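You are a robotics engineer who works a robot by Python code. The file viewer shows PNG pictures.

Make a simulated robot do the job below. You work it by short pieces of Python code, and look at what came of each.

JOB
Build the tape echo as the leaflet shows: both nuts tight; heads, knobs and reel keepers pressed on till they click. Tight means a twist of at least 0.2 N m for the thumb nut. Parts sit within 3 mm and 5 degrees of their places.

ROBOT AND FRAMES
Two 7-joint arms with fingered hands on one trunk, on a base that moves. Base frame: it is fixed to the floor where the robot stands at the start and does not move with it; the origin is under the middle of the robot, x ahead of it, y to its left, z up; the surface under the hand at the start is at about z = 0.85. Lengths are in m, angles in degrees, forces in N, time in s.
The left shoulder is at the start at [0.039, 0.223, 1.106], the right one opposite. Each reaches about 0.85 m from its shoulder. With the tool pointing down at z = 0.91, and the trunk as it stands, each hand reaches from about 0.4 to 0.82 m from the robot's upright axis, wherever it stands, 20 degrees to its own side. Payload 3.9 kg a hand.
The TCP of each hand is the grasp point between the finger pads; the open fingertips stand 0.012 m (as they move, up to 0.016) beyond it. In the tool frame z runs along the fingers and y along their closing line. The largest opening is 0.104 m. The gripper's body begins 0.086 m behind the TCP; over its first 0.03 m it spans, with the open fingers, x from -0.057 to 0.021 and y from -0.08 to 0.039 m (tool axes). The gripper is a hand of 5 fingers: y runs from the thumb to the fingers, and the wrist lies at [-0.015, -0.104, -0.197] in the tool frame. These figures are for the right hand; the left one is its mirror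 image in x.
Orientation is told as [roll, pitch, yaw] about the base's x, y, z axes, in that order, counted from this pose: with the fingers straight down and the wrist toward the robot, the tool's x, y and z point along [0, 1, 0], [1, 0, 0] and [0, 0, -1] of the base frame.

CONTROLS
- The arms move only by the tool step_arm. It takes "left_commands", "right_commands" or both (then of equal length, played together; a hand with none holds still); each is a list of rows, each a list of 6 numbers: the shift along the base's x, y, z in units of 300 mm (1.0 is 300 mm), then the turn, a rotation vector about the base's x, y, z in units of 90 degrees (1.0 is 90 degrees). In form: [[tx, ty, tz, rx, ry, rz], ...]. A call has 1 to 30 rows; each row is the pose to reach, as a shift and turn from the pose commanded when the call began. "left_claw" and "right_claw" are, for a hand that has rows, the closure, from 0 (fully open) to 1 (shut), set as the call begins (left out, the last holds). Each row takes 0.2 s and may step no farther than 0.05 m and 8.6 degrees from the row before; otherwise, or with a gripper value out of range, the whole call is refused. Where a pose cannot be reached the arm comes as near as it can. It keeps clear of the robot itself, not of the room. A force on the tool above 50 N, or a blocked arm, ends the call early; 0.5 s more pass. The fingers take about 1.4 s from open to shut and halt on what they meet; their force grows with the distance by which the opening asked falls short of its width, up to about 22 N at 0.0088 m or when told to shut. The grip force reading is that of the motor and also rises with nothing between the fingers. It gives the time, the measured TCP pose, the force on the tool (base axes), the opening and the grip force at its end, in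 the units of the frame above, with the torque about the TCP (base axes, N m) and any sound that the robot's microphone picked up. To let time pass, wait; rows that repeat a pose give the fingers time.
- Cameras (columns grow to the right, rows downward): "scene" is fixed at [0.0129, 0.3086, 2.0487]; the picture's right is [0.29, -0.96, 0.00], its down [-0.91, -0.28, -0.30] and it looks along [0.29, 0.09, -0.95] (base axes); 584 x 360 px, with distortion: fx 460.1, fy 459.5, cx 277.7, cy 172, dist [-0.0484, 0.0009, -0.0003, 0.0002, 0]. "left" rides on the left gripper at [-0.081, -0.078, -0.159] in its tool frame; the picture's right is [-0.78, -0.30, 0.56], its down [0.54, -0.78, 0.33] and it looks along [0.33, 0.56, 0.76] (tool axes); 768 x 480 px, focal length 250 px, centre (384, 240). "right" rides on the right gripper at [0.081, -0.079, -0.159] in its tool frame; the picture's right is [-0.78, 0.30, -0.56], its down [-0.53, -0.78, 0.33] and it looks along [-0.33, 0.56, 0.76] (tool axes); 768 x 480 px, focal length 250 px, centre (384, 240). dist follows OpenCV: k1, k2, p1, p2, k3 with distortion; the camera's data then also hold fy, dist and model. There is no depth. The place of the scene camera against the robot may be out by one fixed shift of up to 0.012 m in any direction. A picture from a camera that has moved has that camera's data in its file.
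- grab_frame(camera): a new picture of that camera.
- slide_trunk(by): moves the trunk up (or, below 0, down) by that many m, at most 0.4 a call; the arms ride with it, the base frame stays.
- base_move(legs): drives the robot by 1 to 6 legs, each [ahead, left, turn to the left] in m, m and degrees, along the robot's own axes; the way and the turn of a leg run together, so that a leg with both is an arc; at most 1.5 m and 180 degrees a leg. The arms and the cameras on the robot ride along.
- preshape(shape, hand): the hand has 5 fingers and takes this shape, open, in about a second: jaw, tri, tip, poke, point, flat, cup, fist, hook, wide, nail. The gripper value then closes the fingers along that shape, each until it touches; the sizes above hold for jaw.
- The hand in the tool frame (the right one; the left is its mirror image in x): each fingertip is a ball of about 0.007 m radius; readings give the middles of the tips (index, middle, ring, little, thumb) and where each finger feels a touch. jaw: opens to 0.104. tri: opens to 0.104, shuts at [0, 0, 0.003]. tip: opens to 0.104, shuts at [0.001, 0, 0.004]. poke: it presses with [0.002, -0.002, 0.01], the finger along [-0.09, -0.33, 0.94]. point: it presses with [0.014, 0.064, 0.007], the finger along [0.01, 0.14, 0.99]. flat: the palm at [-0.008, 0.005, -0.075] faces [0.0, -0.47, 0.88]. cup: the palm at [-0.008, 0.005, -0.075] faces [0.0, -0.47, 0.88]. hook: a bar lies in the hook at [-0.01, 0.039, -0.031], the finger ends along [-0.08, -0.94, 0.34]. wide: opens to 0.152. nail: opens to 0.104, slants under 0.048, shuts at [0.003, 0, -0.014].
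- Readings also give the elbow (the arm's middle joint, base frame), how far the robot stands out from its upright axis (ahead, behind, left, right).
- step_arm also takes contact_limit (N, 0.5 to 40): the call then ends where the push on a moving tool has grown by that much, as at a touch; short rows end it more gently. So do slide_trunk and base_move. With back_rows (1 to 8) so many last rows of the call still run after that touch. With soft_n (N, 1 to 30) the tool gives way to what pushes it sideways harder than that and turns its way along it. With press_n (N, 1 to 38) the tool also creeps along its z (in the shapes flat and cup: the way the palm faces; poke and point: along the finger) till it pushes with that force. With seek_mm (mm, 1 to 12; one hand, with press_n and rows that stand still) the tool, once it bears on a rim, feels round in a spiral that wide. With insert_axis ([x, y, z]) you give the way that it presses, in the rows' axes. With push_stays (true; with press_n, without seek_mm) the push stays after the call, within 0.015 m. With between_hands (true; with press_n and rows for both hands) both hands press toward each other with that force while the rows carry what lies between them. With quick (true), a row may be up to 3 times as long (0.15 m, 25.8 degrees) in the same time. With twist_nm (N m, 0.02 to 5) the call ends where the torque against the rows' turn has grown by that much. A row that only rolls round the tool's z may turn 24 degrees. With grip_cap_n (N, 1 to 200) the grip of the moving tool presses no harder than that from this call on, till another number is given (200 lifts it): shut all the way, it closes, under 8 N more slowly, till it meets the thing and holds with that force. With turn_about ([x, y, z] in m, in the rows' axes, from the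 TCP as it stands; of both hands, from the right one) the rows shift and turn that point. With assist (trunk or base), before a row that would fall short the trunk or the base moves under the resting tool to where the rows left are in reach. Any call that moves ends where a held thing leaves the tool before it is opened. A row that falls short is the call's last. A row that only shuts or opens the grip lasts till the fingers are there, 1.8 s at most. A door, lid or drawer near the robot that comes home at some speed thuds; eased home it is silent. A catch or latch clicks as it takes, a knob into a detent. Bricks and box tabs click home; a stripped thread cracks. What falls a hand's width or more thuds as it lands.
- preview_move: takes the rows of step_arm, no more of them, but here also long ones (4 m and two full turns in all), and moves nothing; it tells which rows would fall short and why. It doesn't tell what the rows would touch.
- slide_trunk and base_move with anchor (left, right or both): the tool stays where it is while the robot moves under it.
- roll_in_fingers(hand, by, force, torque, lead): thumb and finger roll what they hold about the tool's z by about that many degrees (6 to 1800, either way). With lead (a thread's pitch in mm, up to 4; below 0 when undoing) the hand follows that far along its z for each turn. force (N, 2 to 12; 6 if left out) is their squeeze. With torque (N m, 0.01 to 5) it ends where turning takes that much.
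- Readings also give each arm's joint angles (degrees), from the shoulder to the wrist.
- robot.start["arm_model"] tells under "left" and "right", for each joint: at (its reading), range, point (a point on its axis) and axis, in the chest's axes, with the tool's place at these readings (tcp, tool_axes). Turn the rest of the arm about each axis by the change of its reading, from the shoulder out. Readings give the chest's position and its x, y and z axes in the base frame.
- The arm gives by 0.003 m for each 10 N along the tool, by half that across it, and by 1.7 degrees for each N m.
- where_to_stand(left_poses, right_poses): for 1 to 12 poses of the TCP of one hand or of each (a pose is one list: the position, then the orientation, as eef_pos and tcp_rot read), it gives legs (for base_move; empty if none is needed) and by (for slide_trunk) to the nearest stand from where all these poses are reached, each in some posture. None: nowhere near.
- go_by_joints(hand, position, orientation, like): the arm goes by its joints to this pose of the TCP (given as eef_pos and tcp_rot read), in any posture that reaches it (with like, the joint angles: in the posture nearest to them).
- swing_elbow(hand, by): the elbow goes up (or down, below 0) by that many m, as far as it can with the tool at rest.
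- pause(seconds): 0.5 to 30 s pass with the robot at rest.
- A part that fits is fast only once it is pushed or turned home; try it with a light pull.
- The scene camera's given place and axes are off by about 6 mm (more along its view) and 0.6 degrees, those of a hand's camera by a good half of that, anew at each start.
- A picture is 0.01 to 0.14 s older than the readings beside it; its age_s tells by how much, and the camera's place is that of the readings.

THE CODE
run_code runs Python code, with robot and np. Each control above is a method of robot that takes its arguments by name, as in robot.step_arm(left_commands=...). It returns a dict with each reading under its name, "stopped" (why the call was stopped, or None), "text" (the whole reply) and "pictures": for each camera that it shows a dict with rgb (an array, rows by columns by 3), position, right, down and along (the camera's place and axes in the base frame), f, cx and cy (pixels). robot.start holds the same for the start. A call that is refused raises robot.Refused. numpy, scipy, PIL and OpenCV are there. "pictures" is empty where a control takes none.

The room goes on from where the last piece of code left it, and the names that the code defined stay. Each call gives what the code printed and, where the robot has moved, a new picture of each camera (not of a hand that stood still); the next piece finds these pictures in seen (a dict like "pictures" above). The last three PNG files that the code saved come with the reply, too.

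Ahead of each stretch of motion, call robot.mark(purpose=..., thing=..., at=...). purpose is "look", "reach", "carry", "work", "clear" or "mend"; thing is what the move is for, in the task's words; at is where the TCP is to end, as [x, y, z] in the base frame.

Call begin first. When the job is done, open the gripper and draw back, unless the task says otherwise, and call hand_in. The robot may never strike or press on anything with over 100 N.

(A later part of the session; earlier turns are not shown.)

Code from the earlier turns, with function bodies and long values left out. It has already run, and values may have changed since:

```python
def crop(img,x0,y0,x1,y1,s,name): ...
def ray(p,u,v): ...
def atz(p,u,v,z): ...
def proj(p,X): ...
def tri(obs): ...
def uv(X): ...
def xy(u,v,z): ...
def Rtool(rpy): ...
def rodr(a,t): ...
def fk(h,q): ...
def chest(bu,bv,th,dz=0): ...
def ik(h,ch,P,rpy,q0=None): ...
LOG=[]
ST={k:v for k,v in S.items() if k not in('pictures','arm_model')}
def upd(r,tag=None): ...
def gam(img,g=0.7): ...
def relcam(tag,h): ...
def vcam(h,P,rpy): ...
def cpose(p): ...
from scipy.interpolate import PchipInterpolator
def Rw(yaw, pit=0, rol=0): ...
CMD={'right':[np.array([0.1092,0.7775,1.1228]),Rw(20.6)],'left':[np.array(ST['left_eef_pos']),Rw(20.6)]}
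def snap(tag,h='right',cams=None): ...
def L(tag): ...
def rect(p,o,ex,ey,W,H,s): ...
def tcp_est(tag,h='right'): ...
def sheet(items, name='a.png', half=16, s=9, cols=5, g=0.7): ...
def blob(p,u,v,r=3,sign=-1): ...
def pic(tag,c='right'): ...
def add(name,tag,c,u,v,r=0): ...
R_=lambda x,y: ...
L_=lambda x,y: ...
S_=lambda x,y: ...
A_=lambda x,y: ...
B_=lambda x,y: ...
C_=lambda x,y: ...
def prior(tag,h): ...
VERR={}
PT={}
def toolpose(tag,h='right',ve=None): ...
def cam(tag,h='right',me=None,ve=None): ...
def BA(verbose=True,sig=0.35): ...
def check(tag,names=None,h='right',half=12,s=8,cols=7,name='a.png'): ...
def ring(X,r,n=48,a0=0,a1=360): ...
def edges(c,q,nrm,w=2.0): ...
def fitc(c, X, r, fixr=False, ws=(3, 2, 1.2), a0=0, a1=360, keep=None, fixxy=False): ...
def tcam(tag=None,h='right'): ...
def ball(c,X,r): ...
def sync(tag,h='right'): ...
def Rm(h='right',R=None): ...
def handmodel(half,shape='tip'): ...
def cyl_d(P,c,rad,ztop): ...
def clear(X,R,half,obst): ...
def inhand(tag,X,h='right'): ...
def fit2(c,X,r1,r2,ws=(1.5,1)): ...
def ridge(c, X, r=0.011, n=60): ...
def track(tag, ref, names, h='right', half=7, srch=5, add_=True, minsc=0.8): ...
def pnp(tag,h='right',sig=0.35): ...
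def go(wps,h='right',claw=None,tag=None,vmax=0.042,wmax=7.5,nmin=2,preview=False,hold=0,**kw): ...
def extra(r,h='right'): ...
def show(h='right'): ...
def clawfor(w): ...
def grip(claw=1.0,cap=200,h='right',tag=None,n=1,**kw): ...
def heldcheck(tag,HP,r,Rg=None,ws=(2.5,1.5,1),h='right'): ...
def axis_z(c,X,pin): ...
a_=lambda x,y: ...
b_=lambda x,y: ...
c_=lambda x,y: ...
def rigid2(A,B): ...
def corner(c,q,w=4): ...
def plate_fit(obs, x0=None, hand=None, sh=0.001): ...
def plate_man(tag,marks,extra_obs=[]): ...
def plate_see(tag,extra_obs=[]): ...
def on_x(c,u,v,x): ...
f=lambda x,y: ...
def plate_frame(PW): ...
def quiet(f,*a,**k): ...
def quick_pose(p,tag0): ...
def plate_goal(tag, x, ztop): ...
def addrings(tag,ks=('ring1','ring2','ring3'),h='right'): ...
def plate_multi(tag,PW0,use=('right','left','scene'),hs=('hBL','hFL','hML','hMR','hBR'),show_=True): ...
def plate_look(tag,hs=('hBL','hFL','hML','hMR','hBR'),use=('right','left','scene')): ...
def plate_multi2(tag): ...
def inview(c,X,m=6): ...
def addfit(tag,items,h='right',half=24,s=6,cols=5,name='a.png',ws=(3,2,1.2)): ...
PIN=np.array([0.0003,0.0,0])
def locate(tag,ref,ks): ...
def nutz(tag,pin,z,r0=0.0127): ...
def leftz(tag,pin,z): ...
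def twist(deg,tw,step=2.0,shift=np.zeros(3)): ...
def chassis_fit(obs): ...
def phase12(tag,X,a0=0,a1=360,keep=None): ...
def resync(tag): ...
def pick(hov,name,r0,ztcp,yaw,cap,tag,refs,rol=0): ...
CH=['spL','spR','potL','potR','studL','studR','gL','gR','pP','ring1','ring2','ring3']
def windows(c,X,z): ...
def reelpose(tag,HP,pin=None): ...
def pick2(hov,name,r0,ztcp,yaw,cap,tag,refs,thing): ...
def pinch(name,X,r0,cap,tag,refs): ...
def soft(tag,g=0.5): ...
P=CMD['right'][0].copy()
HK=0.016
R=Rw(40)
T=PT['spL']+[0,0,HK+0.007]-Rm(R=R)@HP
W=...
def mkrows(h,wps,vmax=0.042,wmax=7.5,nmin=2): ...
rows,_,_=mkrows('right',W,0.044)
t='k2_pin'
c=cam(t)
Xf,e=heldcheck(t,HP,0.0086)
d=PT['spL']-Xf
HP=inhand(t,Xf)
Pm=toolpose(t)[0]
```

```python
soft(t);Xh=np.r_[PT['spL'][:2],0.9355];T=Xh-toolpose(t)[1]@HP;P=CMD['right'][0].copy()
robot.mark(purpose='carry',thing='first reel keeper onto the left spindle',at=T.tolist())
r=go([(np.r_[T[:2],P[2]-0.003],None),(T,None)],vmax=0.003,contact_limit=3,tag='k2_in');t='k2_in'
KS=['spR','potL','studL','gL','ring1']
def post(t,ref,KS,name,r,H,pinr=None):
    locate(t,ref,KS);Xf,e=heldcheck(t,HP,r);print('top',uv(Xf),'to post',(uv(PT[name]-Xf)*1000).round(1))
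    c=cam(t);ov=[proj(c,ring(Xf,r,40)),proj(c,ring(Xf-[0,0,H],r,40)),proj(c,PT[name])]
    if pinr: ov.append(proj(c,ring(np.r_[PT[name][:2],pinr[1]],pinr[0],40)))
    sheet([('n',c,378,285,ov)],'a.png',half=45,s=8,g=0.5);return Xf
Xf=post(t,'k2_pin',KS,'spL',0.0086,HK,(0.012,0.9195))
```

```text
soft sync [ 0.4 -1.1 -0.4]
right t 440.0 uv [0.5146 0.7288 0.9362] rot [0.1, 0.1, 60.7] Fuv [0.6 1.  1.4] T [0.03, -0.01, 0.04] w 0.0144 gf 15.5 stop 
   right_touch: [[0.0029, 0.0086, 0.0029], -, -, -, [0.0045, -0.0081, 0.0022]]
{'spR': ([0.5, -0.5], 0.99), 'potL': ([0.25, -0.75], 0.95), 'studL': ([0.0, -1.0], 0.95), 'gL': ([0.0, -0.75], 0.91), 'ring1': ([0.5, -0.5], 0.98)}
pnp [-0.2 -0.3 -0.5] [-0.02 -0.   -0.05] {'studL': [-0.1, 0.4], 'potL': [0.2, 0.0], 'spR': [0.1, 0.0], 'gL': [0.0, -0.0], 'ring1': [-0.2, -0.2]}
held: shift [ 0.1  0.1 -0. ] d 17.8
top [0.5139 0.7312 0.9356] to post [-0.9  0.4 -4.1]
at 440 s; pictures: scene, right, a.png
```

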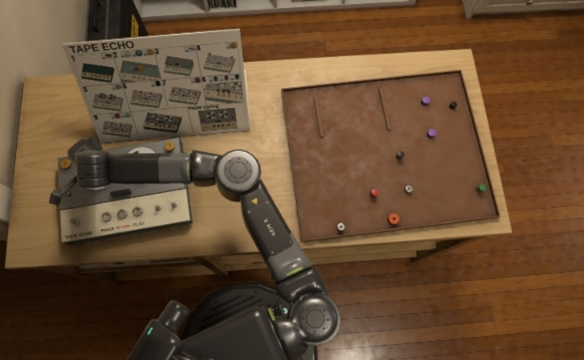

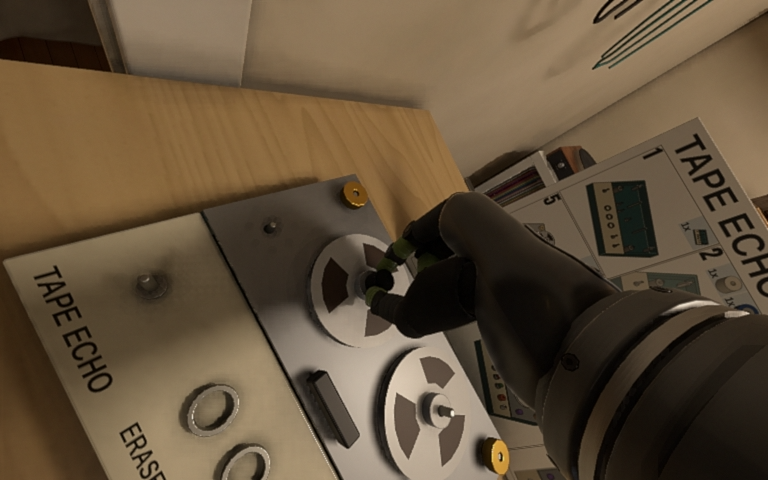

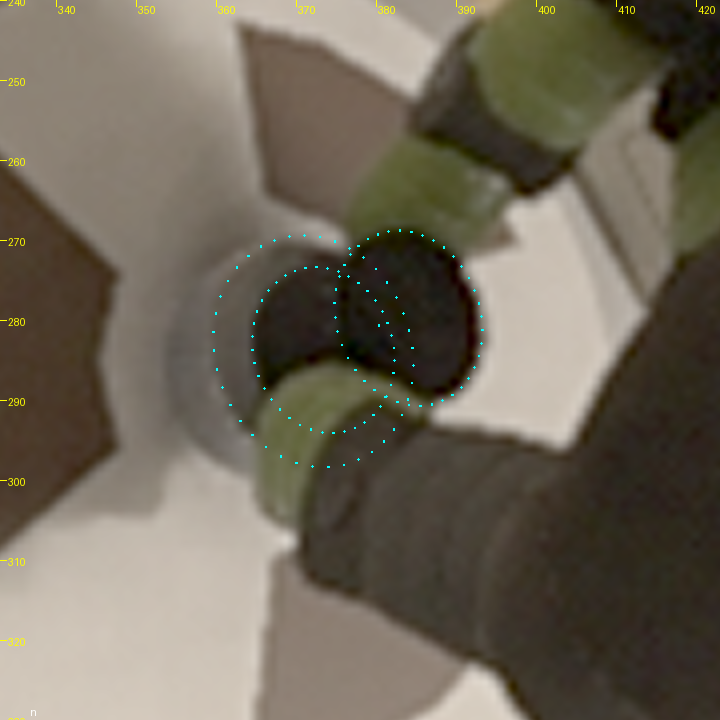

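```python
robot.mark(purpose='work',thing='press the left reel keeper home',at=(CMD['right'][0]-[0,0,0.002]).tolist())
def press(n_,rows=5,tag=None,**kw):
    r=robot.step_arm(right_commands=[[0]*6]*rows,press_n=n_,**kw);upd(r);show('right');extra(r);CMD['right'][0]=np.array(r['right_eef_pos'])
    if tag: snap(tag)
    return r
r=press(12,5,'k2_pr');print(r['text'])
Xf=post('k2_pr','k2_in',KS,'spL',0.0086,HK,(0.012,0.9195))
```

```text
right t 441.2 uv [0.5141 0.7315 0.9331] rot [0.3, -0.2, 60.7] Fuv [ 0.7  1.  11.7] T [0.05, 0.06, 0.01] w 0.0147 gf 15.2 stop 
   right_mean force: [-0.27, 1.31, 7.16]
   right_touch: [[0.0026, 0.0083, 0.0037], -, -, -, [0.0038, -0.0086, 0.0025]]
   heard: snap
clock: 441.2
left_eef_pos: [-0.135, 0.8526, 1.1531]
left_tcp_rot: [0.0, 0.0, 41.6]
left_ft_force: [-0.1, -0.1, 1.7]
left_mean force: [0.08, -0.15, -0.05]
left_wrist_torque: [0.02, -0.02, -0.02]
left_grip_width: 0.1035
left_gripper_force: 0.1
left_shape: jaw
left_fingertips: [[-0.0056, 0.058, 0.0035], [0.0116, 0.0585, 0.0041], [0.0277, 0.0601, -0.0002], [0.043, 0.0562, -0.0187], [-0.0006, -0.0592, 0.0017]]
left_joint angles: [28.7, 110.4, 23.4, 122.2, 110.7, -85.9, 38.2]
left_elbow: [-0.4895, 0.7839, 1.2136]
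right_eef_pos: [0.2178, 0.8671, 0.9331]
right_tcp_rot: [0.3, -0.2, 60.7]
right_ft_force: [0.3, 1.2, 11.7]
right_mean force: [-0.27, 1.31, 7.16]
right_wrist_torque: [0.05, 0.06, 0.01]
right_grip_width: 0.0147
right_gripper_force: 15.2
right_shape: tip
right_fingertips: [[0.0035, 0.0129, 0.0035], [-0.0083, -0.0035, -0.0587], [-0.0246, -0.0043, -0.0664], [-0.0372, -0.0049, -0.0707], [0.0034, -0.0131, 0.0016]]
right_touch: [[0.0026, 0.0083, 0.0037], -, -, -, [0.0038, -0.0086, 0.0025]]
right_joint angles: [98.1, 0.2, -85.6, 67.6, -118.8, 70.0, -127.7]
right_elbow: [0.2648, 0.4722, 1.1057]
right joints allow a turn about the tool's z of: [60.0, -30.0]
trunk travel left (down, up): [-0.217, 0.174]
robot x, y, heading: [-0.1481, 0.377, 41.4]
stands out: [0.646, 0.41, 0.608, 0.276]
chest position: [-0.1504, 0.3832, 1.0993]
chest axes: [[0.7431, 0.6597, -0.1122], [-0.6641, 0.7477, -0.0021], [0.0825, 0.0761, 0.9937]]
heard: snap
{'spR': ([-0.5, -1.75], 0.99), 'potL': ([-0.75, -2.25], 0.96), 'studL': ([-0.5, -1.75], 0.96), 'gL': ([-1.5, -3.25], 0.98), 'ring1': ([-1.25, -2.25], 0.99)}
pnp [ 0.1 -1.6 -0.6] [-0.02 -0.02 -0.01] {'studL': [-0.1, 0.4], 'potL': [0.2, 0.1], 'spR': [0.2, 0.0], 'gL': [-0.0, 0.2], 'ring1': [-0.2, -0.3]}
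held: shift [-0.5  0.8  0. ] d 17.9
top [0.5148 0.7318 0.9331] to post [-1.8 -0.3 -1.6]
at 441 s; pictures: scene, a.png
```

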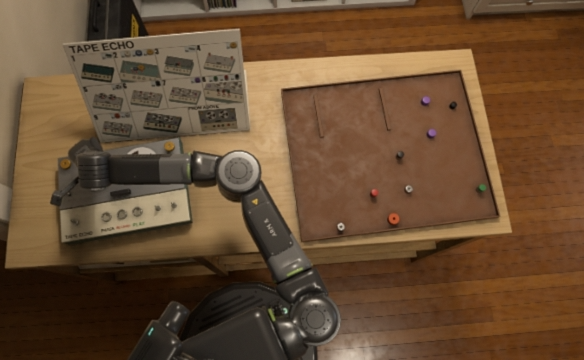

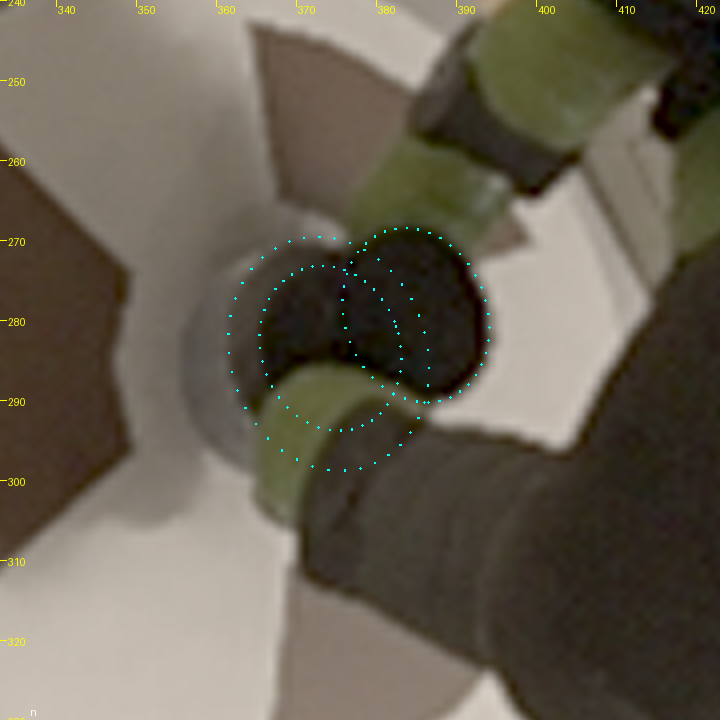

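```python
robot.mark(purpose='work',thing='light pull on the left reel keeper',at=(CMD['right'][0]+[0,0,0.004]).tolist())
def pull(dz,tag=None,lim=3):
    rows=[[0,0,dz*f/0.3,0,0,0] for f in(0.25,0.5,0.75,1,1,1)]
    r=robot.step_arm(right_commands=rows,**({'contact_limit':lim} if lim else {}));upd(r);show('right');extra(r);CMD['right'][0]=np.array(r['right_eef_pos'])
    if tag: snap(tag)
    return r
r=pull(0.0045,'k2_pull',lim=None)
```

```text
right t 442.5 uv [0.5142 0.7299 0.9339] rot [0.0, -0.2, 60.9] Fuv [-0.3  1.9  3.3] T [0.04, 0.01, -0.01] w 0.0145 gf 14.9 stop 
   right_mean force: [-0.8, 1.65, 4.81]
   right_touch: [[0.0032, 0.0079, 0.0038], -, -, -, [0.0031, -0.0079, 0.0016]]
at 443 s; pictures: scene
```

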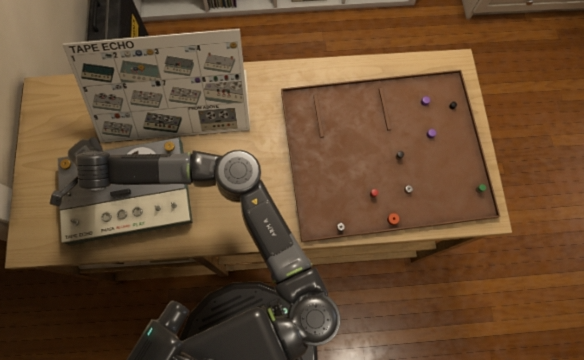

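```python
r=pull(0.0037,'k2_pull2',lim=None)
Xf=post('k2_pull2','k2_in',KS,'spL',0.0086,HK,(0.012,0.9195))
```

```text
right t 444.2 uv [0.5148 0.732  0.9343] rot [-0.1, 0.0, 60.9] Fuv [0.4 4.6 1.8] T [0.04, 0.0, 0.1] w 0.0124 gf 14.9 stop 
   right_mean force: [-1.44, 3.06, 1.26]
   right_touch: [[-0.0008, 0.0086, 0.0029], -, -, -, [0.0025, -0.0075, 0.0027]]
{'spR': ([0.0, -0.75], 0.99), 'potL': ([-0.25, -0.75], 0.98), 'studL': ([0.0, -0.75], 0.99), 'gL': ([-0.5, -1.0], 0.98), 'ring1': ([-0.25, -0.75], 0.99)}
pnp [-0.  -0.6 -0.4] [-0.02 -0.01 -0.04] {'studL': [-0.2, 0.4], 'potL': [0.2, -0.0], 'spR': [0.2, 0.1], 'gL': [0.0, -0.0], 'ring1': [-0.2, -0.2]}
held: shift [-1.  -0.2  0. ] d 17.9
top [0.5139 0.7318 0.9344] to post [-0.9 -0.2 -2.9]
at 444 s; pictures: scene, a.png
```

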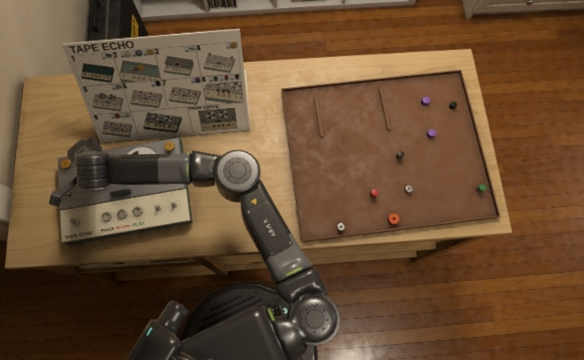

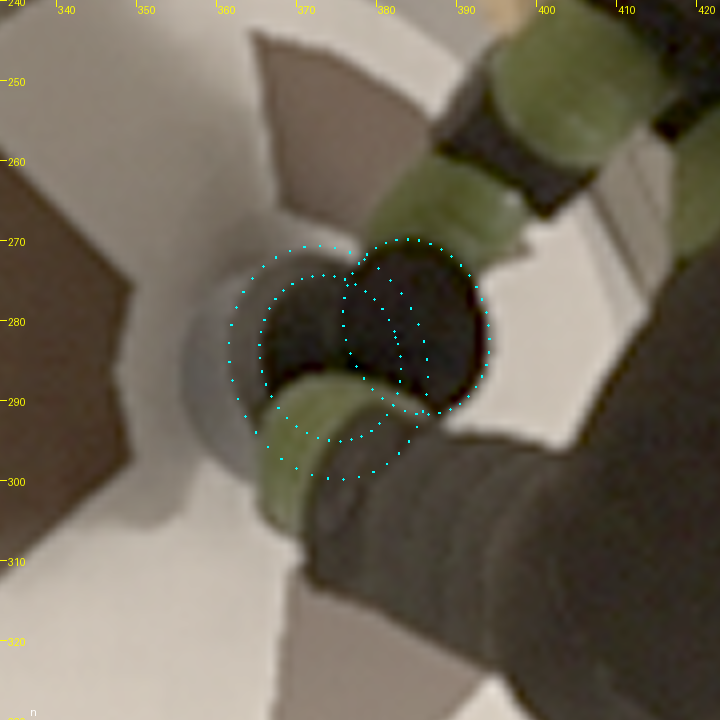

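```python
dl=xy(0,0.0012,0.0035)-xy(0,0,0)
r=robot.step_arm(right_commands=[list(dl*f/0.3)+[0,0,0] for f in(0.4,0.8,1,1,1)],right_claw=1.0,grip_cap_n=9);upd(r);show('right');extra(r);CMD['right'][0]=np.array(r['right_eef_pos']);snap('k2_pull3');print(r['right_fingertips'])
Xf=post('k2_pull3','k2_in',KS,'spL',0.0086,HK,(0.012,0.9195))
```

```text
right t 445.3 uv [0.5148 0.732  0.9346] rot [-0.1, 0.1, 60.9] Fuv [-0.4  4.8 -2.9] T [0.03, 0.0, 0.06] w 0.0147 gf 9.0 stop 
   right_mean force: [-1.46, 3.45, -2.81]
   right_touch: [[0.0004, 0.0085, 0.0033], -, -, -, [0.0022, -0.0082, 0.0021]]
[[0.0008, 0.0132, 0.0025], [-0.0083, -0.0035, -0.0587], [-0.0246, -0.0043, -0.0664], [-0.0372, -0.0049, -0.0707], [0.0016, -0.0151, 0.0027]]
{'spR': ([0.25, -2.25], 0.99), 'potL': ([0.75, -1.5], 0.97), 'studL': ([0.5, -1.25], 0.99), 'gL': ([1.75, -2.25], 0.96), 'ring1': ([1.25, -2.75], 0.98)}
pnp [-0.9 -1.  -0.2] [-0.03 -0.   -0.04] {'studL': [-0.2, 0.5], 'potL': [0.2, 0.0], 'spR': [0.2, 0.2], 'gL': [-0.1, -0.1], 'ring1': [-0.1, -0.1]}
held: shift [-0.8 -0.5  0. ] d 17.9
top [0.5135 0.7318 0.9347] to post [-0.6 -0.2 -3.2]
at 445 s; pictures: scene, a.png
```

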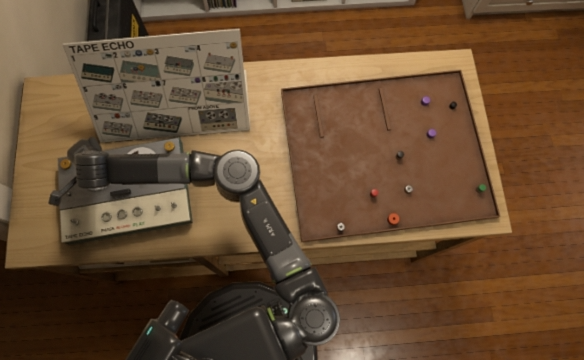

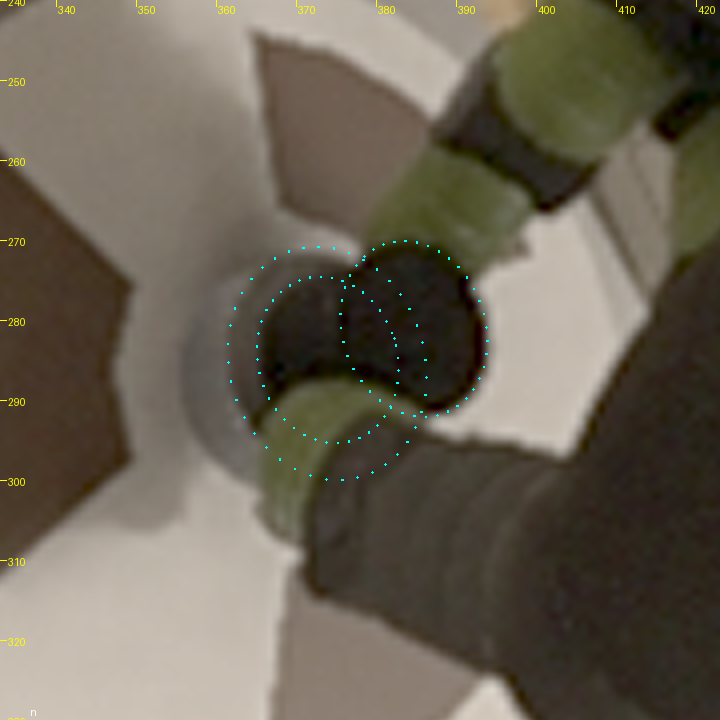

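```python
def letgo(thing,w,dz,tag):
    P=CMD['right'][0].copy();robot.mark(purpose='clear',thing=thing,at=(P+[0,0,dz]).tolist())
    r=go([(P+[0,0,dz],None)],claw=clawfor(w),vmax=0.012,hold=2,tag=tag);return r
letgo('left reel keeper',0.038,0.03,'k2_up');t='k2_up';locate(t,'k2_pin',KS);resync(t)
c=cam(t);X0=np.r_[PT['spL'][:2],0.9355];X,rr,_=fitc(c,X0,0.0086,ws=(2,1.5,1));print(uv(X-X0)*1000,rr*2000)
sheet([('n',c,*proj(c,X0),[proj(c,ring(X0,0.0086,40)),proj(c,ring(X0-[0,0,HK],0.0086,40)),proj(c,ring(X0-[0,0,HK],0.012,40))])],'a.png',half=35,s=9,g=0.5)
R=Rw(-45);H=np.r_[PT['keep1'][:2],0.895]-Rm(R=R)@PIN
W=[(xy(0.51,0.68,0.99),Rw(36)),(xy(0.52,0.25,0.99),Rw(-5)),(xy(0.645,-0.215,0.945),Rw(-43)),(H+[0,0,0.015],R),(H,R)]
go(W,preview=True,vmax=0.045)
```

```text
!! off by [-0.2 -2.   4.6]
right t 448.7 uv [0.5146 0.73   0.9692] rot [-0.1, -0.1, 60.8] Fuv [ 0.5 -0.4 -0.3] T [0.01, -0.02, -0.01] w 0.037 gf 0.0 stop 
{'spR': ([0.75, -0.75], 0.99), 'potL': ([0.5, -1.5], 0.93), 'studL': ([0.5, -1.0], 0.99), 'gL': ([0.0, -1.25], 0.88), 'ring1': ([0.5, -0.75], 0.98)}
pnp [-0.3 -0.6 -1. ] [-0.02 -0.01 -0.02] {'studL': [-0.4, 0.1], 'potL': [0.1, 0.4], 'spR': [0.1, 0.1], 'gL': [0.1, -0.1], 'ring1': [-0.2, -0.2]}
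sync [-0.3 -0.3 -2. ] rot err [-0.04 -0.04 -0.22]
[-0.0351  0.2355  0.    ] 17.625338844311354
28 every row is in reach
at 449 s; pictures: scene, right, a.png
```

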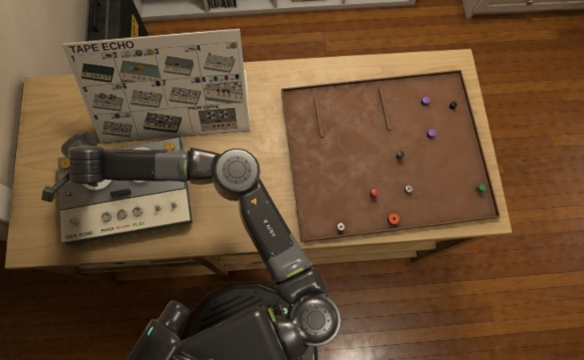

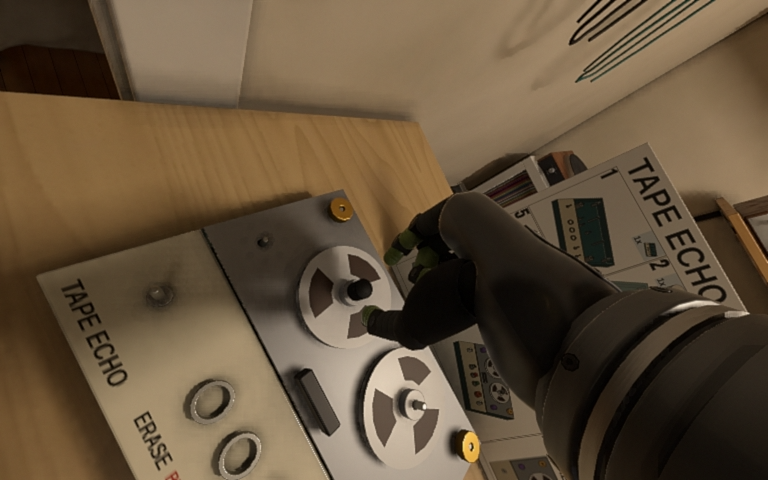

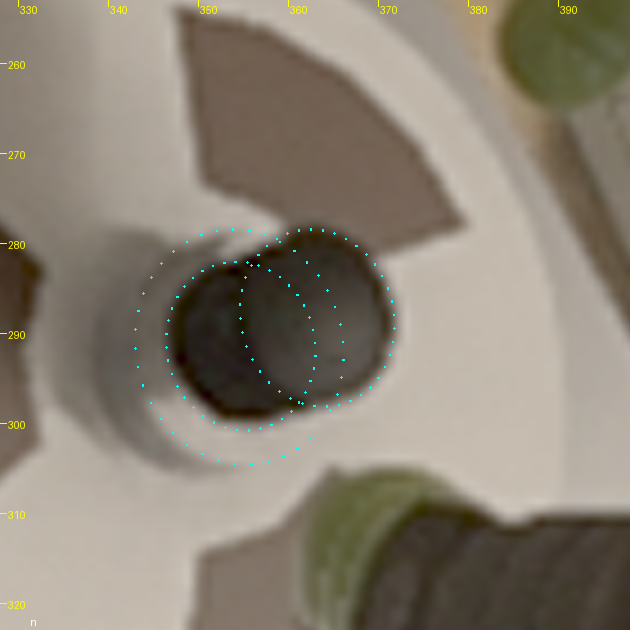

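```python
robot.mark(purpose='reach',thing='second reel keeper',at=H.tolist())
r=go(W,vmax=0.045,tag='k1_hov');t='k1_hov'
addfit(t,[('keep1',0.0087),('knob1',0.0105),('knob2',0.0105)],ws=(3,2,1),half=26,s=5,cols=5);pnp(t)
print('measured - cmd',(uv(toolpose(t)[0]-CMD['right'][0])*1000).round(1))
```

```text
right t 455.3 uv [ 0.6529 -0.2506  0.8949] rot [0.0, 0.0, -23.9] Fuv [-0.5  0.2  0.8] T [0.0, 0.0, -0.02] w 0.037 gf 0.0 stop 
keep1 [0.2 1.  0. ] 17.3  | knob1 [-0.4  0.9  0. ] 20.3  | knob2 [0.5 0.7 0. ] 20.0  | 
pnp [-0.1 -0.5  0.9] [ 0.01  0.01 -0.02] {'knob1': [0.1, -0.5], 'knob2': [0.0, 0.2], 'keep1': [-0.1, 0.2]}
measured - cmd [-0.2 -0.1 -0.3]
at 455 s; pictures: scene, right, a.png
```

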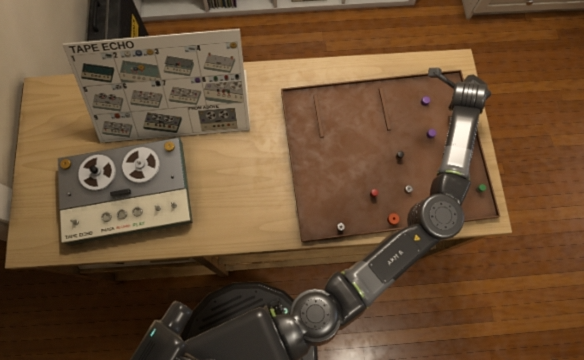

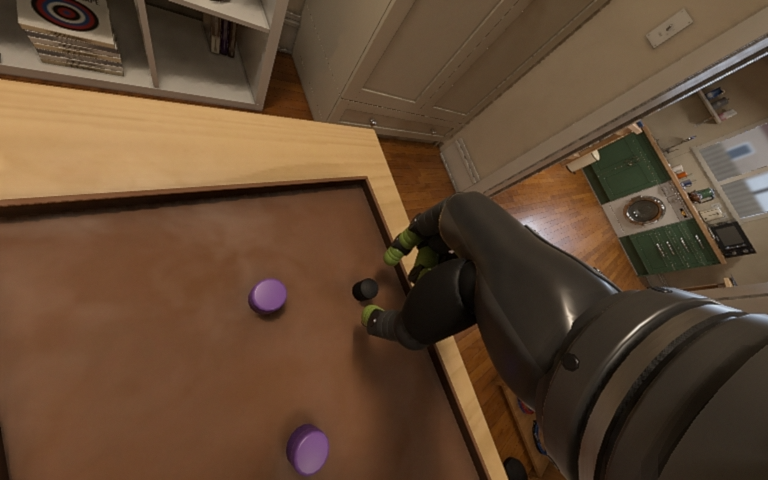

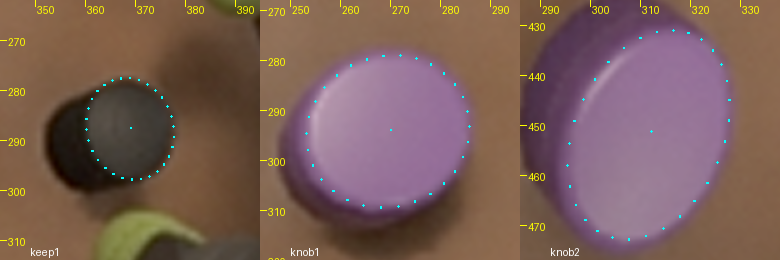

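```python
PIN=np.array([0.0016,0.0003,0])
def pick2(hov,name,r0,ztcp,yaw,cap,tag,refs,thing):
    c=cam(hov);X,rr,_=fitc(c,PT[name],r0);soft(hov,0.4);R=CMD['right'][1]
    Xg=np.r_[X[:2],ztcp]-Rm(R=R)@PIN
    robot.mark(purpose='reach',thing=thing,at=Xg.tolist())
    go([(Xg+[0,0,0.012],R),(Xg,R)],vmax=0.010,contact_limit=4,tag=tag+'_dn')
    if refs: addfit(tag+'_dn',refs,ws=(3,2,1),half=26,s=4,cols=7);pnp(tag+'_dn')
    c=cam(tag+'_dn');Xd,rd,_=fitc(c,np.r_[X[:2],PT[name][2]],r0);hp=inhand(tag+'_dn',Xd);print('before pinch, in hand',(hp*1000).round(1),'d',round(rd*2000,1))
    if abs(hp[0]-PIN[0])>0.0022 or abs(hp[1])>0.004: print('OFF CENTRE');return None
    return pinch(name,Xd,r0,cap,tag,refs)
HP=pick2(t,'keep1',0.0087,0.8685,-45,10,'k1_grip',[('knob1',0.0103),('knob2',0.0102)],'second reel keeper')
```

```text
soft sync [-0.2 -0.1 -0.3]
right t 456.9 uv [ 0.653  -0.2513  0.8708] rot [0.1, 0.1, -24.0] Fuv [ 0.2 -0.2  1.2] T [-0.02, 0.02, -0.01] w 0.037 gf 0.0 stop 
knob1 [0.1 0.9 0. ] 20.5  | knob2 [0.  0.9 0. ] 20.0  | 
pnp [-0.  -0.9 -0.1] [-0.    0.    0.01] {'knob1': [-0.0, 0.1], 'knob2': [0.1, -0.1]}
before pinch, in hand [ 0.6  0.6 -0.1] d 17.7
right t 458.9 uv [ 0.6531 -0.2514  0.8703] rot [0.1, 0.1, -24.0] Fuv [0.8 0.1 0.2] T [0.01, 0.0, -0.01] w 0.0154 gf 10.6 stop 
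   right_mean force: [0.02, 0.14, 0.18]
   right_touch: [[-0.0003, 0.0093, 0.0028], -, -, -, [0.0008, -0.0084, 0.0027]]
  tips [0.0006, 0.0126, 0.0043] [-0.0001, -0.0137, 0.0021]
knob1 [0.1 0.8 0. ] 20.6  | knob2 [0.1 0.9 0. ] 20.0  | 
pnp [-0.1 -0.8  0.1] [0.   0.   0.01] {'knob1': [0.0, 0.0], 'knob2': [0.1, -0.0]}
part [ 0.654  -0.2526  0.8701] d 17.4 in hand [-0.2  1.2 -0.5]
at 459 s; pictures: scene, right, a.png, b.png
```

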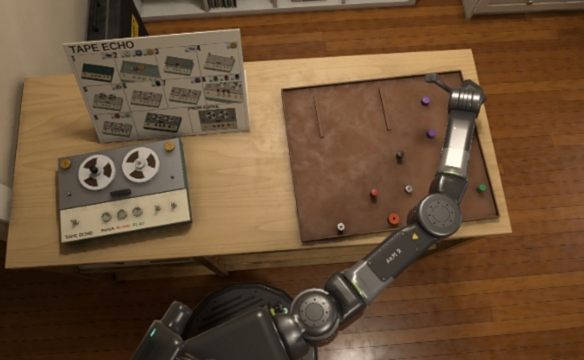

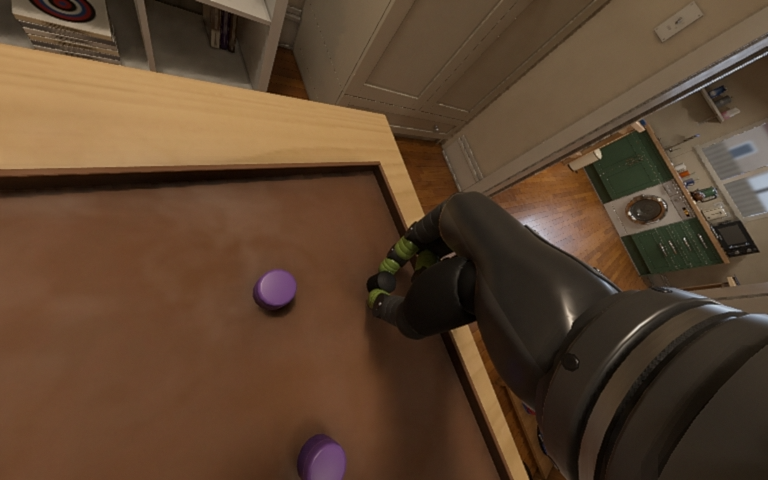

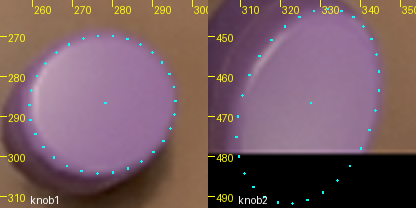

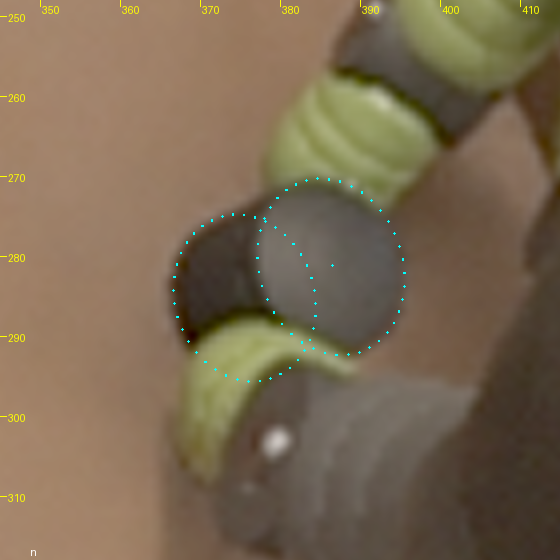

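```python
PIN=np.array([0.0003,0.0005,0])
soft('k1_grip');P=CMD['right'][0].copy()
R=Rw(16);T=PT['spR']+[0,0,HK+0.007]-Rm(R=R)@HP
robot.mark(purpose='carry',thing='second reel keeper to the right spindle',at=T.tolist())
W=[(P+[0,0,0.008],None),(P+[0,0,0.04],None),(xy(0.62,-0.16,0.965),Rw(-40)),(xy(0.52,0.25,0.995),Rw(-10)),(xy(0.52,0.575,0.99),Rw(14)),(T+[0,0,0.014],R),(T,R)]
go(W,preview=True,vmax=0.044)
r=go(W,vmax=0.044,tag='k1_pin');t='k1_pin'
KS=['potL','potR','ring1','ring2','ring3','studL']
add('studL','r2_up','right',*proj(cam('r2_up'),PT['studL']))
Xf=post(t,'r2_up',KS,'spR',0.0086,HK,(0.012,0.9195));print('measured - cmd',(uv(toolpose(t)[0]-CMD['right'][0])*1000).round(1));print(ST['right_fingertips'])
```

```text
soft sync [0.7 0.5 1.1]
27 every row is in reach
right t 465.3 uv [0.5235 0.6157 0.955 ] rot [0.1, -0.3, 37.0] Fuv [ 0.4  0.4 -0.2] T [0.03, -0.02, 0.02] w 0.015 gf 10.2 stop 
   right_touch: [[0.0012, 0.0086, 0.003], -, -, -, [0.0018, -0.0081, 0.0024]]
{'potL': ([1.0, 0.0], 0.99), 'potR': ([0.25, -0.5], 0.99), 'ring1': ([0.75, -0.5], 0.96), 'ring2': ([0.75, -0.5], 0.98), 'ring3': ([0.75, -0.75], 0.97), 'studL': ([0.5, 0.0], 0.98)}
pnp [-0.4  0.1  0.2] [-0.01 -0.   -0.02] {'studL': [-0.1, 0.1], 'potL': [0.1, -0.1], 'ring1': [-0.0, 0.1], 'ring2': [0.3, -0.2], 'ring3': [-0.4, 0.1], 'potR': [0.2, 0.1]}
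held: shift [1.3 0.1 0. ] d 17.7
top [0.5242 0.6174 0.9544] to post [  0.8  -1.4 -22.9]
measured - cmd [-0.6  0.  -0.1]
[[0.0006, 0.0126, 0.0043], [-0.009, -0.0018, -0.0584], [-0.0249, -0.0049, -0.0649], [-0.037, -0.0058, -0.0706], [0.0018, -0.0124, 0.0019]]
at 465 s; pictures: scene, right, a.png
```

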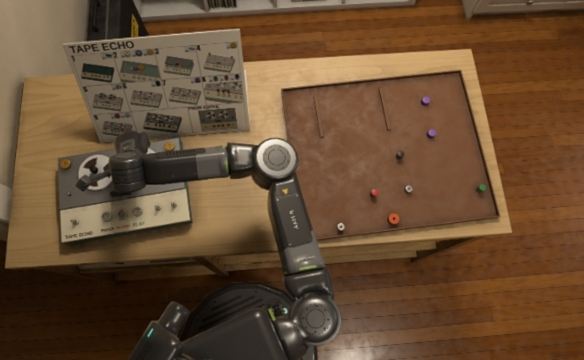

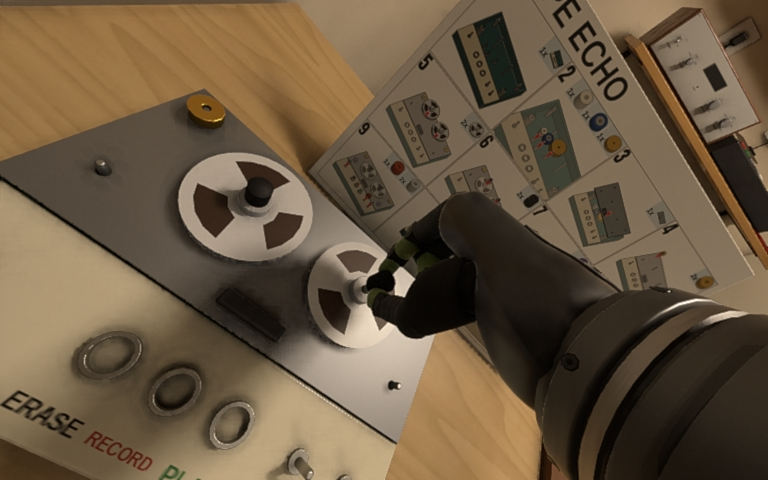

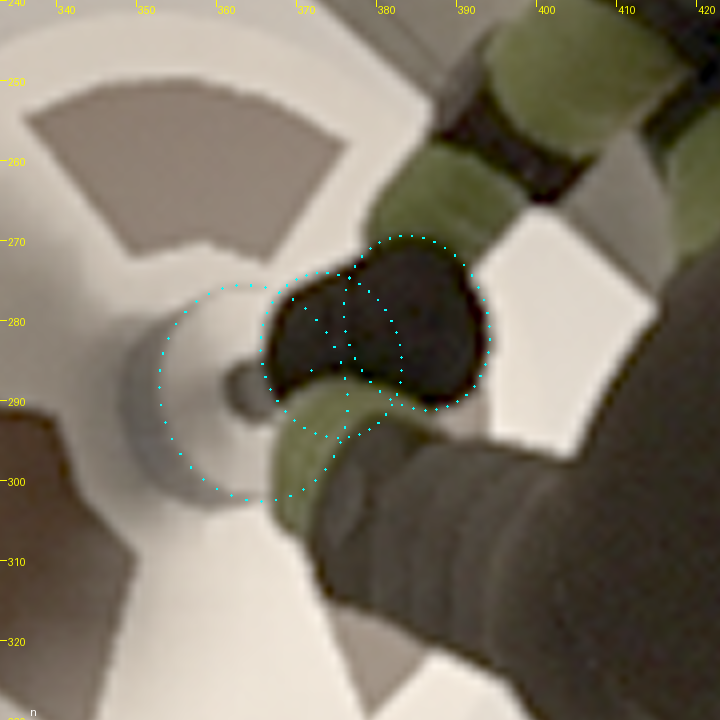

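```python
HP=inhand(t,Xf)-[0.0004,0,0];soft(t);Xh=np.r_[PT['spR'][:2],0.9357];T=Xh-toolpose(t)[1]@HP;P=CMD['right'][0].copy()
robot.mark(purpose='carry',thing='second reel keeper onto the right spindle',at=T.tolist())
r=go([(np.r_[T[:2],P[2]-0.003],None),(T,None)],vmax=0.003,contact_limit=3,tag='k1_in');t='k1_in'
Xf=post(t,'k1_pin',KS,'spR',0.0086,HK,(0.012,0.9195))
if Xf[2]<0.9385:
    robot.mark(purpose='work',thing='press the right reel keeper home',at=(CMD['right'][0]-[0,0,0.002]).tolist())
    r=press(11,5,'k1_pr');Xf=post('k1_pr','k1_in',KS,'spR',0.0086,HK,(0.012,0.9195))
```

```text
soft sync [-0.6  0.  -0.1]
right t 467.6 uv [0.5245 0.6149 0.9352] rot [0.1, -0.2, 37.0] Fuv [ 0.8 -0.3  0.6] T [0.02, 0.0, 0.02] w 0.0156 gf 10.1 stop 
   right_touch: [[0.0002, 0.009, 0.0031], -, -, -, [0.0018, -0.0073, 0.0016]]
{'potL': ([-0.5, 0.0], 0.98), 'potR': ([-0.25, -0.5], 0.99), 'ring1': ([0.5, 0.0], 0.94), 'ring2': ([0.0, -0.5], 0.98), 'ring3': ([-0.25, -0.5], 0.97), 'studL': ([-0.5, -0.25], 0.98)}
pnp [-0.1 -0.3  0.3] [-0.03  0.01 -0.07] {'studL': [-0.0, 0.2], 'potL': [0.2, -0.1], 'ring1': [-0.5, -0.1], 'ring2': [0.4, -0.1], 'ring3': [-0.2, 0.1], 'potR': [0.2, 0.1]}
held: shift [-0.2  0.2 -0. ] d 17.9
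top [0.5261 0.6162 0.9356] to post [-1.  -0.2 -4.2]
right t 468.8 uv [0.5254 0.6165 0.9323] rot [0.4, -0.6, 36.9] Fuv [ 2.5 -0.1 10.7] T [0.02, -0.02, 0.01] w 0.0166 gf 9.7 stop 
   right_mean force: [1.57, 0.89, 6.7]
   right_touch: [[-0.0002, 0.0091, 0.0035], -, -, -, [0.0013, -0.0068, 0.0015]]
   heard: snap
{'potL': ([0.0, -1.75], 0.99), 'potR': ([-0.25, -1.5], 0.99), 'ring1': ([0.75, -2.25], 0.97), 'ring2': ([0.25, -2.0], 0.98), 'ring3': ([0.0, -2.0], 0.98), 'studL': ([-0.25, -1.5], 1.0)}
pnp [-0.7 -0.8 -0.1] [-0.06  0.01 -0.05] {'studL': [0.1, 0.4], 'potL': [0.2, 0.0], 'ring1': [-0.9, 0.1], 'ring2': [0.4, -0.2], 'ring3': [-0.0, -0.0], 'potR': [0.2, 0.1]}
held: shift [-1.6  1.5  0. ] d 18.3
top [0.5277 0.6155 0.9324] to post [-2.6  0.5 -0.9]
at 469 s; pictures: scene, right, a.png
```

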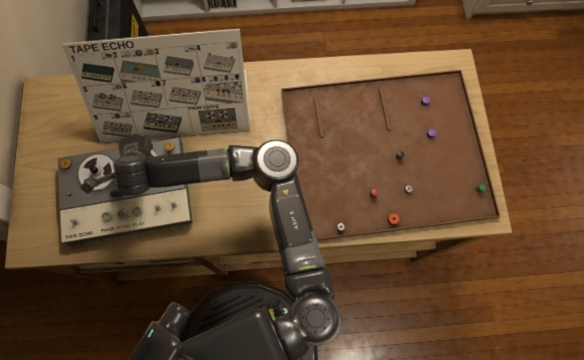

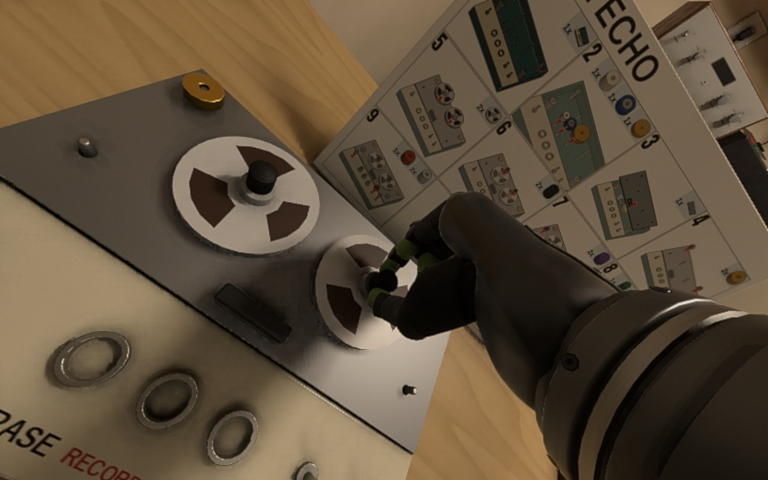

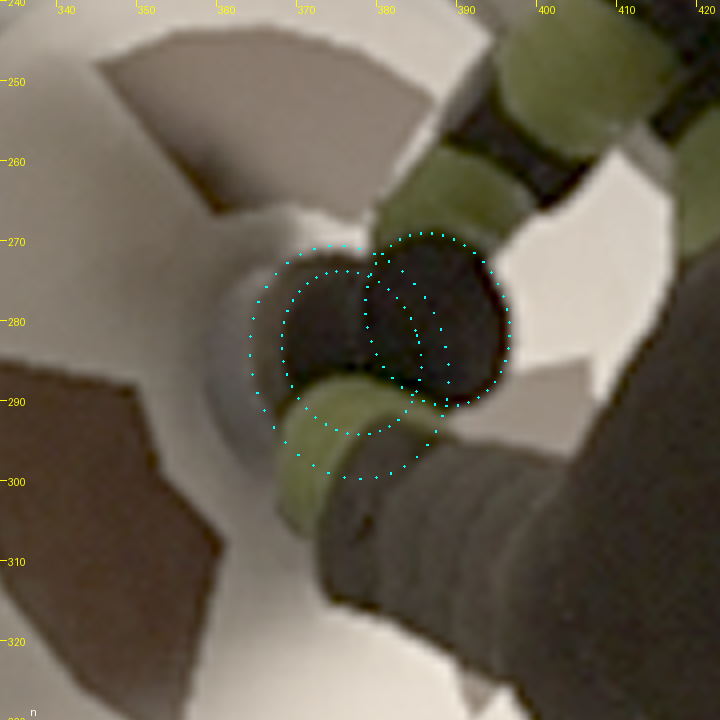

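```python
robot.mark(purpose='work',thing='light pull on the right reel keeper',at=(CMD['right'][0]+[0,0,0.003]).tolist())
try:
    r=press(3,6,'k1_pull',insert_axis=[0,0,1])
except robot.Refused as e:
    print('refused',e);r=pull(0.0105,'k1_pull',lim=None)
Xf=post('k1_pull','k1_in',KS,'spR',0.0086,HK,(0.012,0.9195))
```

```text
right t 470.2 uv [0.5244 0.6157 0.9396] rot [0.1, -0.1, 37.0] Fuv [ 0.5 -0.5  1.3] T [-0.01, -0.01, 0.03] w 0.0159 gf 10.0 stop 
   right_mean force: [1.59, 1.66, -0.36]
   right_touch: [[0.0, 0.0089, 0.0028], -, -, -, [0.0012, -0.0087, 0.0013]]
   heard: pop
{'potL': ([0.0, -0.5], 0.98), 'potR': ([0.25, -0.5], 0.99), 'ring1': ([0.25, -0.25], 0.97), 'ring2': ([0.25, -0.25], 0.99), 'ring3': ([0.5, -0.5], 0.98), 'studL': ([0.0, -0.5], 0.96)}
pnp [-0.3 -0.1 -0.2] [-0.04  0.   -0.06] {'studL': [-0.1, 0.2], 'potL': [0.1, -0.0], 'ring1': [-0.4, -0.1], 'ring2': [0.5, -0.2], 'ring3': [-0.3, 0.2], 'potR': [0.1, 0.1]}
held: shift [-0.8  0.5 -0. ] d 17.9
top [0.5263 0.6159 0.9386] to post [-1.3  0.2 -7.2]
at 470 s; pictures: scene, right, a.png
```

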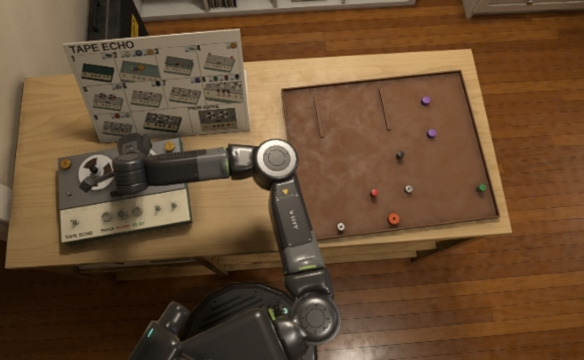

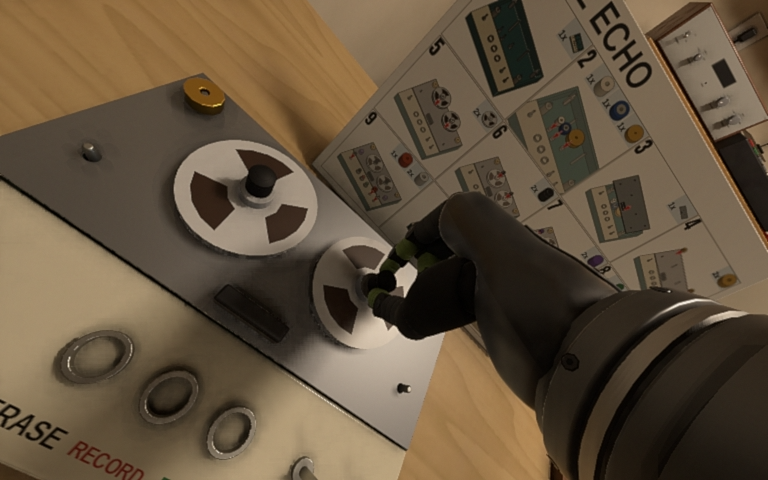

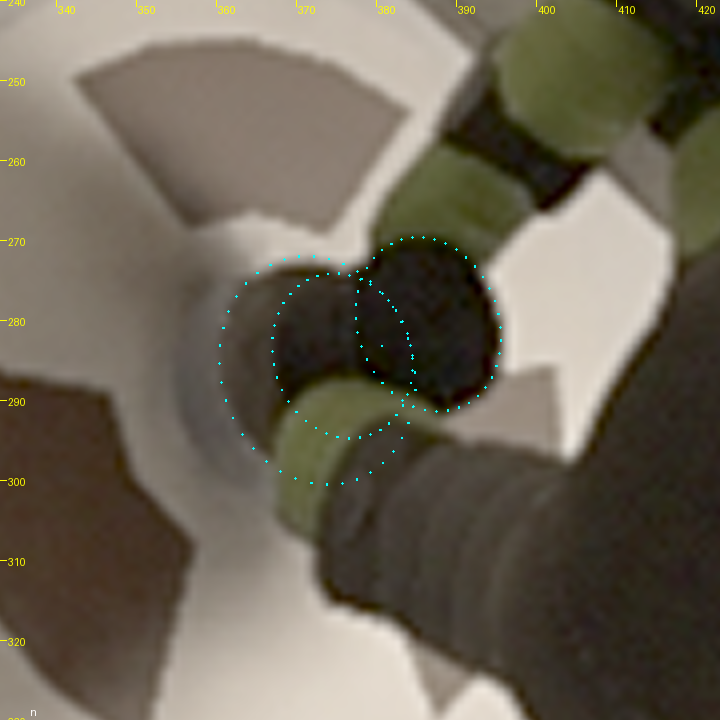

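```python
P=CMD['right'][0].copy()
robot.mark(purpose='mend',thing='lift the right reel keeper clear and press it home again',at=(P+[0,0,0.012]).tolist())
r=go([(P+[0,0,0.012],None)],vmax=0.005,tag='k1_clr');t='k1_clr'
Xf=post(t,'k1_in',KS,'spR',0.0086,HK,(0.012,0.9195));print('measured - cmd',(uv(toolpose(t)[0]-CMD['right'][0])*1000).round(1))
```

```text
right t 471.7 uv [0.5228 0.6156 0.9522] rot [0.1, -0.1, 37.0] Fuv [ 0.5 -0.1  0.2] T [-0.01, 0.02, 0.0] w 0.0159 gf 10.1 stop 
   right_touch: [[-0.0001, 0.0089, 0.0032], -, -, -, [0.0013, -0.0071, 0.0017]]
{'potL': ([-4.0, -2.5], 0.98), 'potR': ([-0.75, -0.75], 0.99), 'ring1': ([-3.5, -1.0], 0.96), 'ring2': ([-2.75, -0.25], 0.98), 'ring3': ([-1.75, -0.5], 0.97), 'studL': ([-2.5, -2.5], 0.97)}
pnp [ 0.3 -1.5 -0.9] [-0.06 -0.01 -0.11] {'studL': [0.1, 0.3], 'potL': [0.3, 0.0], 'ring1': [-0.5, 0.1], 'ring2': [0.4, -0.4], 'ring3': [-0.4, 0.1], 'potR': [0.2, 0.0]}
held: shift [-0.7  0.4 -0. ] d 17.9
top [0.5256 0.6152 0.9509] to post [ -0.6   0.9 -19.5]
measured - cmd [-0.4 -1.  -1.1]
at 472 s; pictures: scene, right, a.png
```

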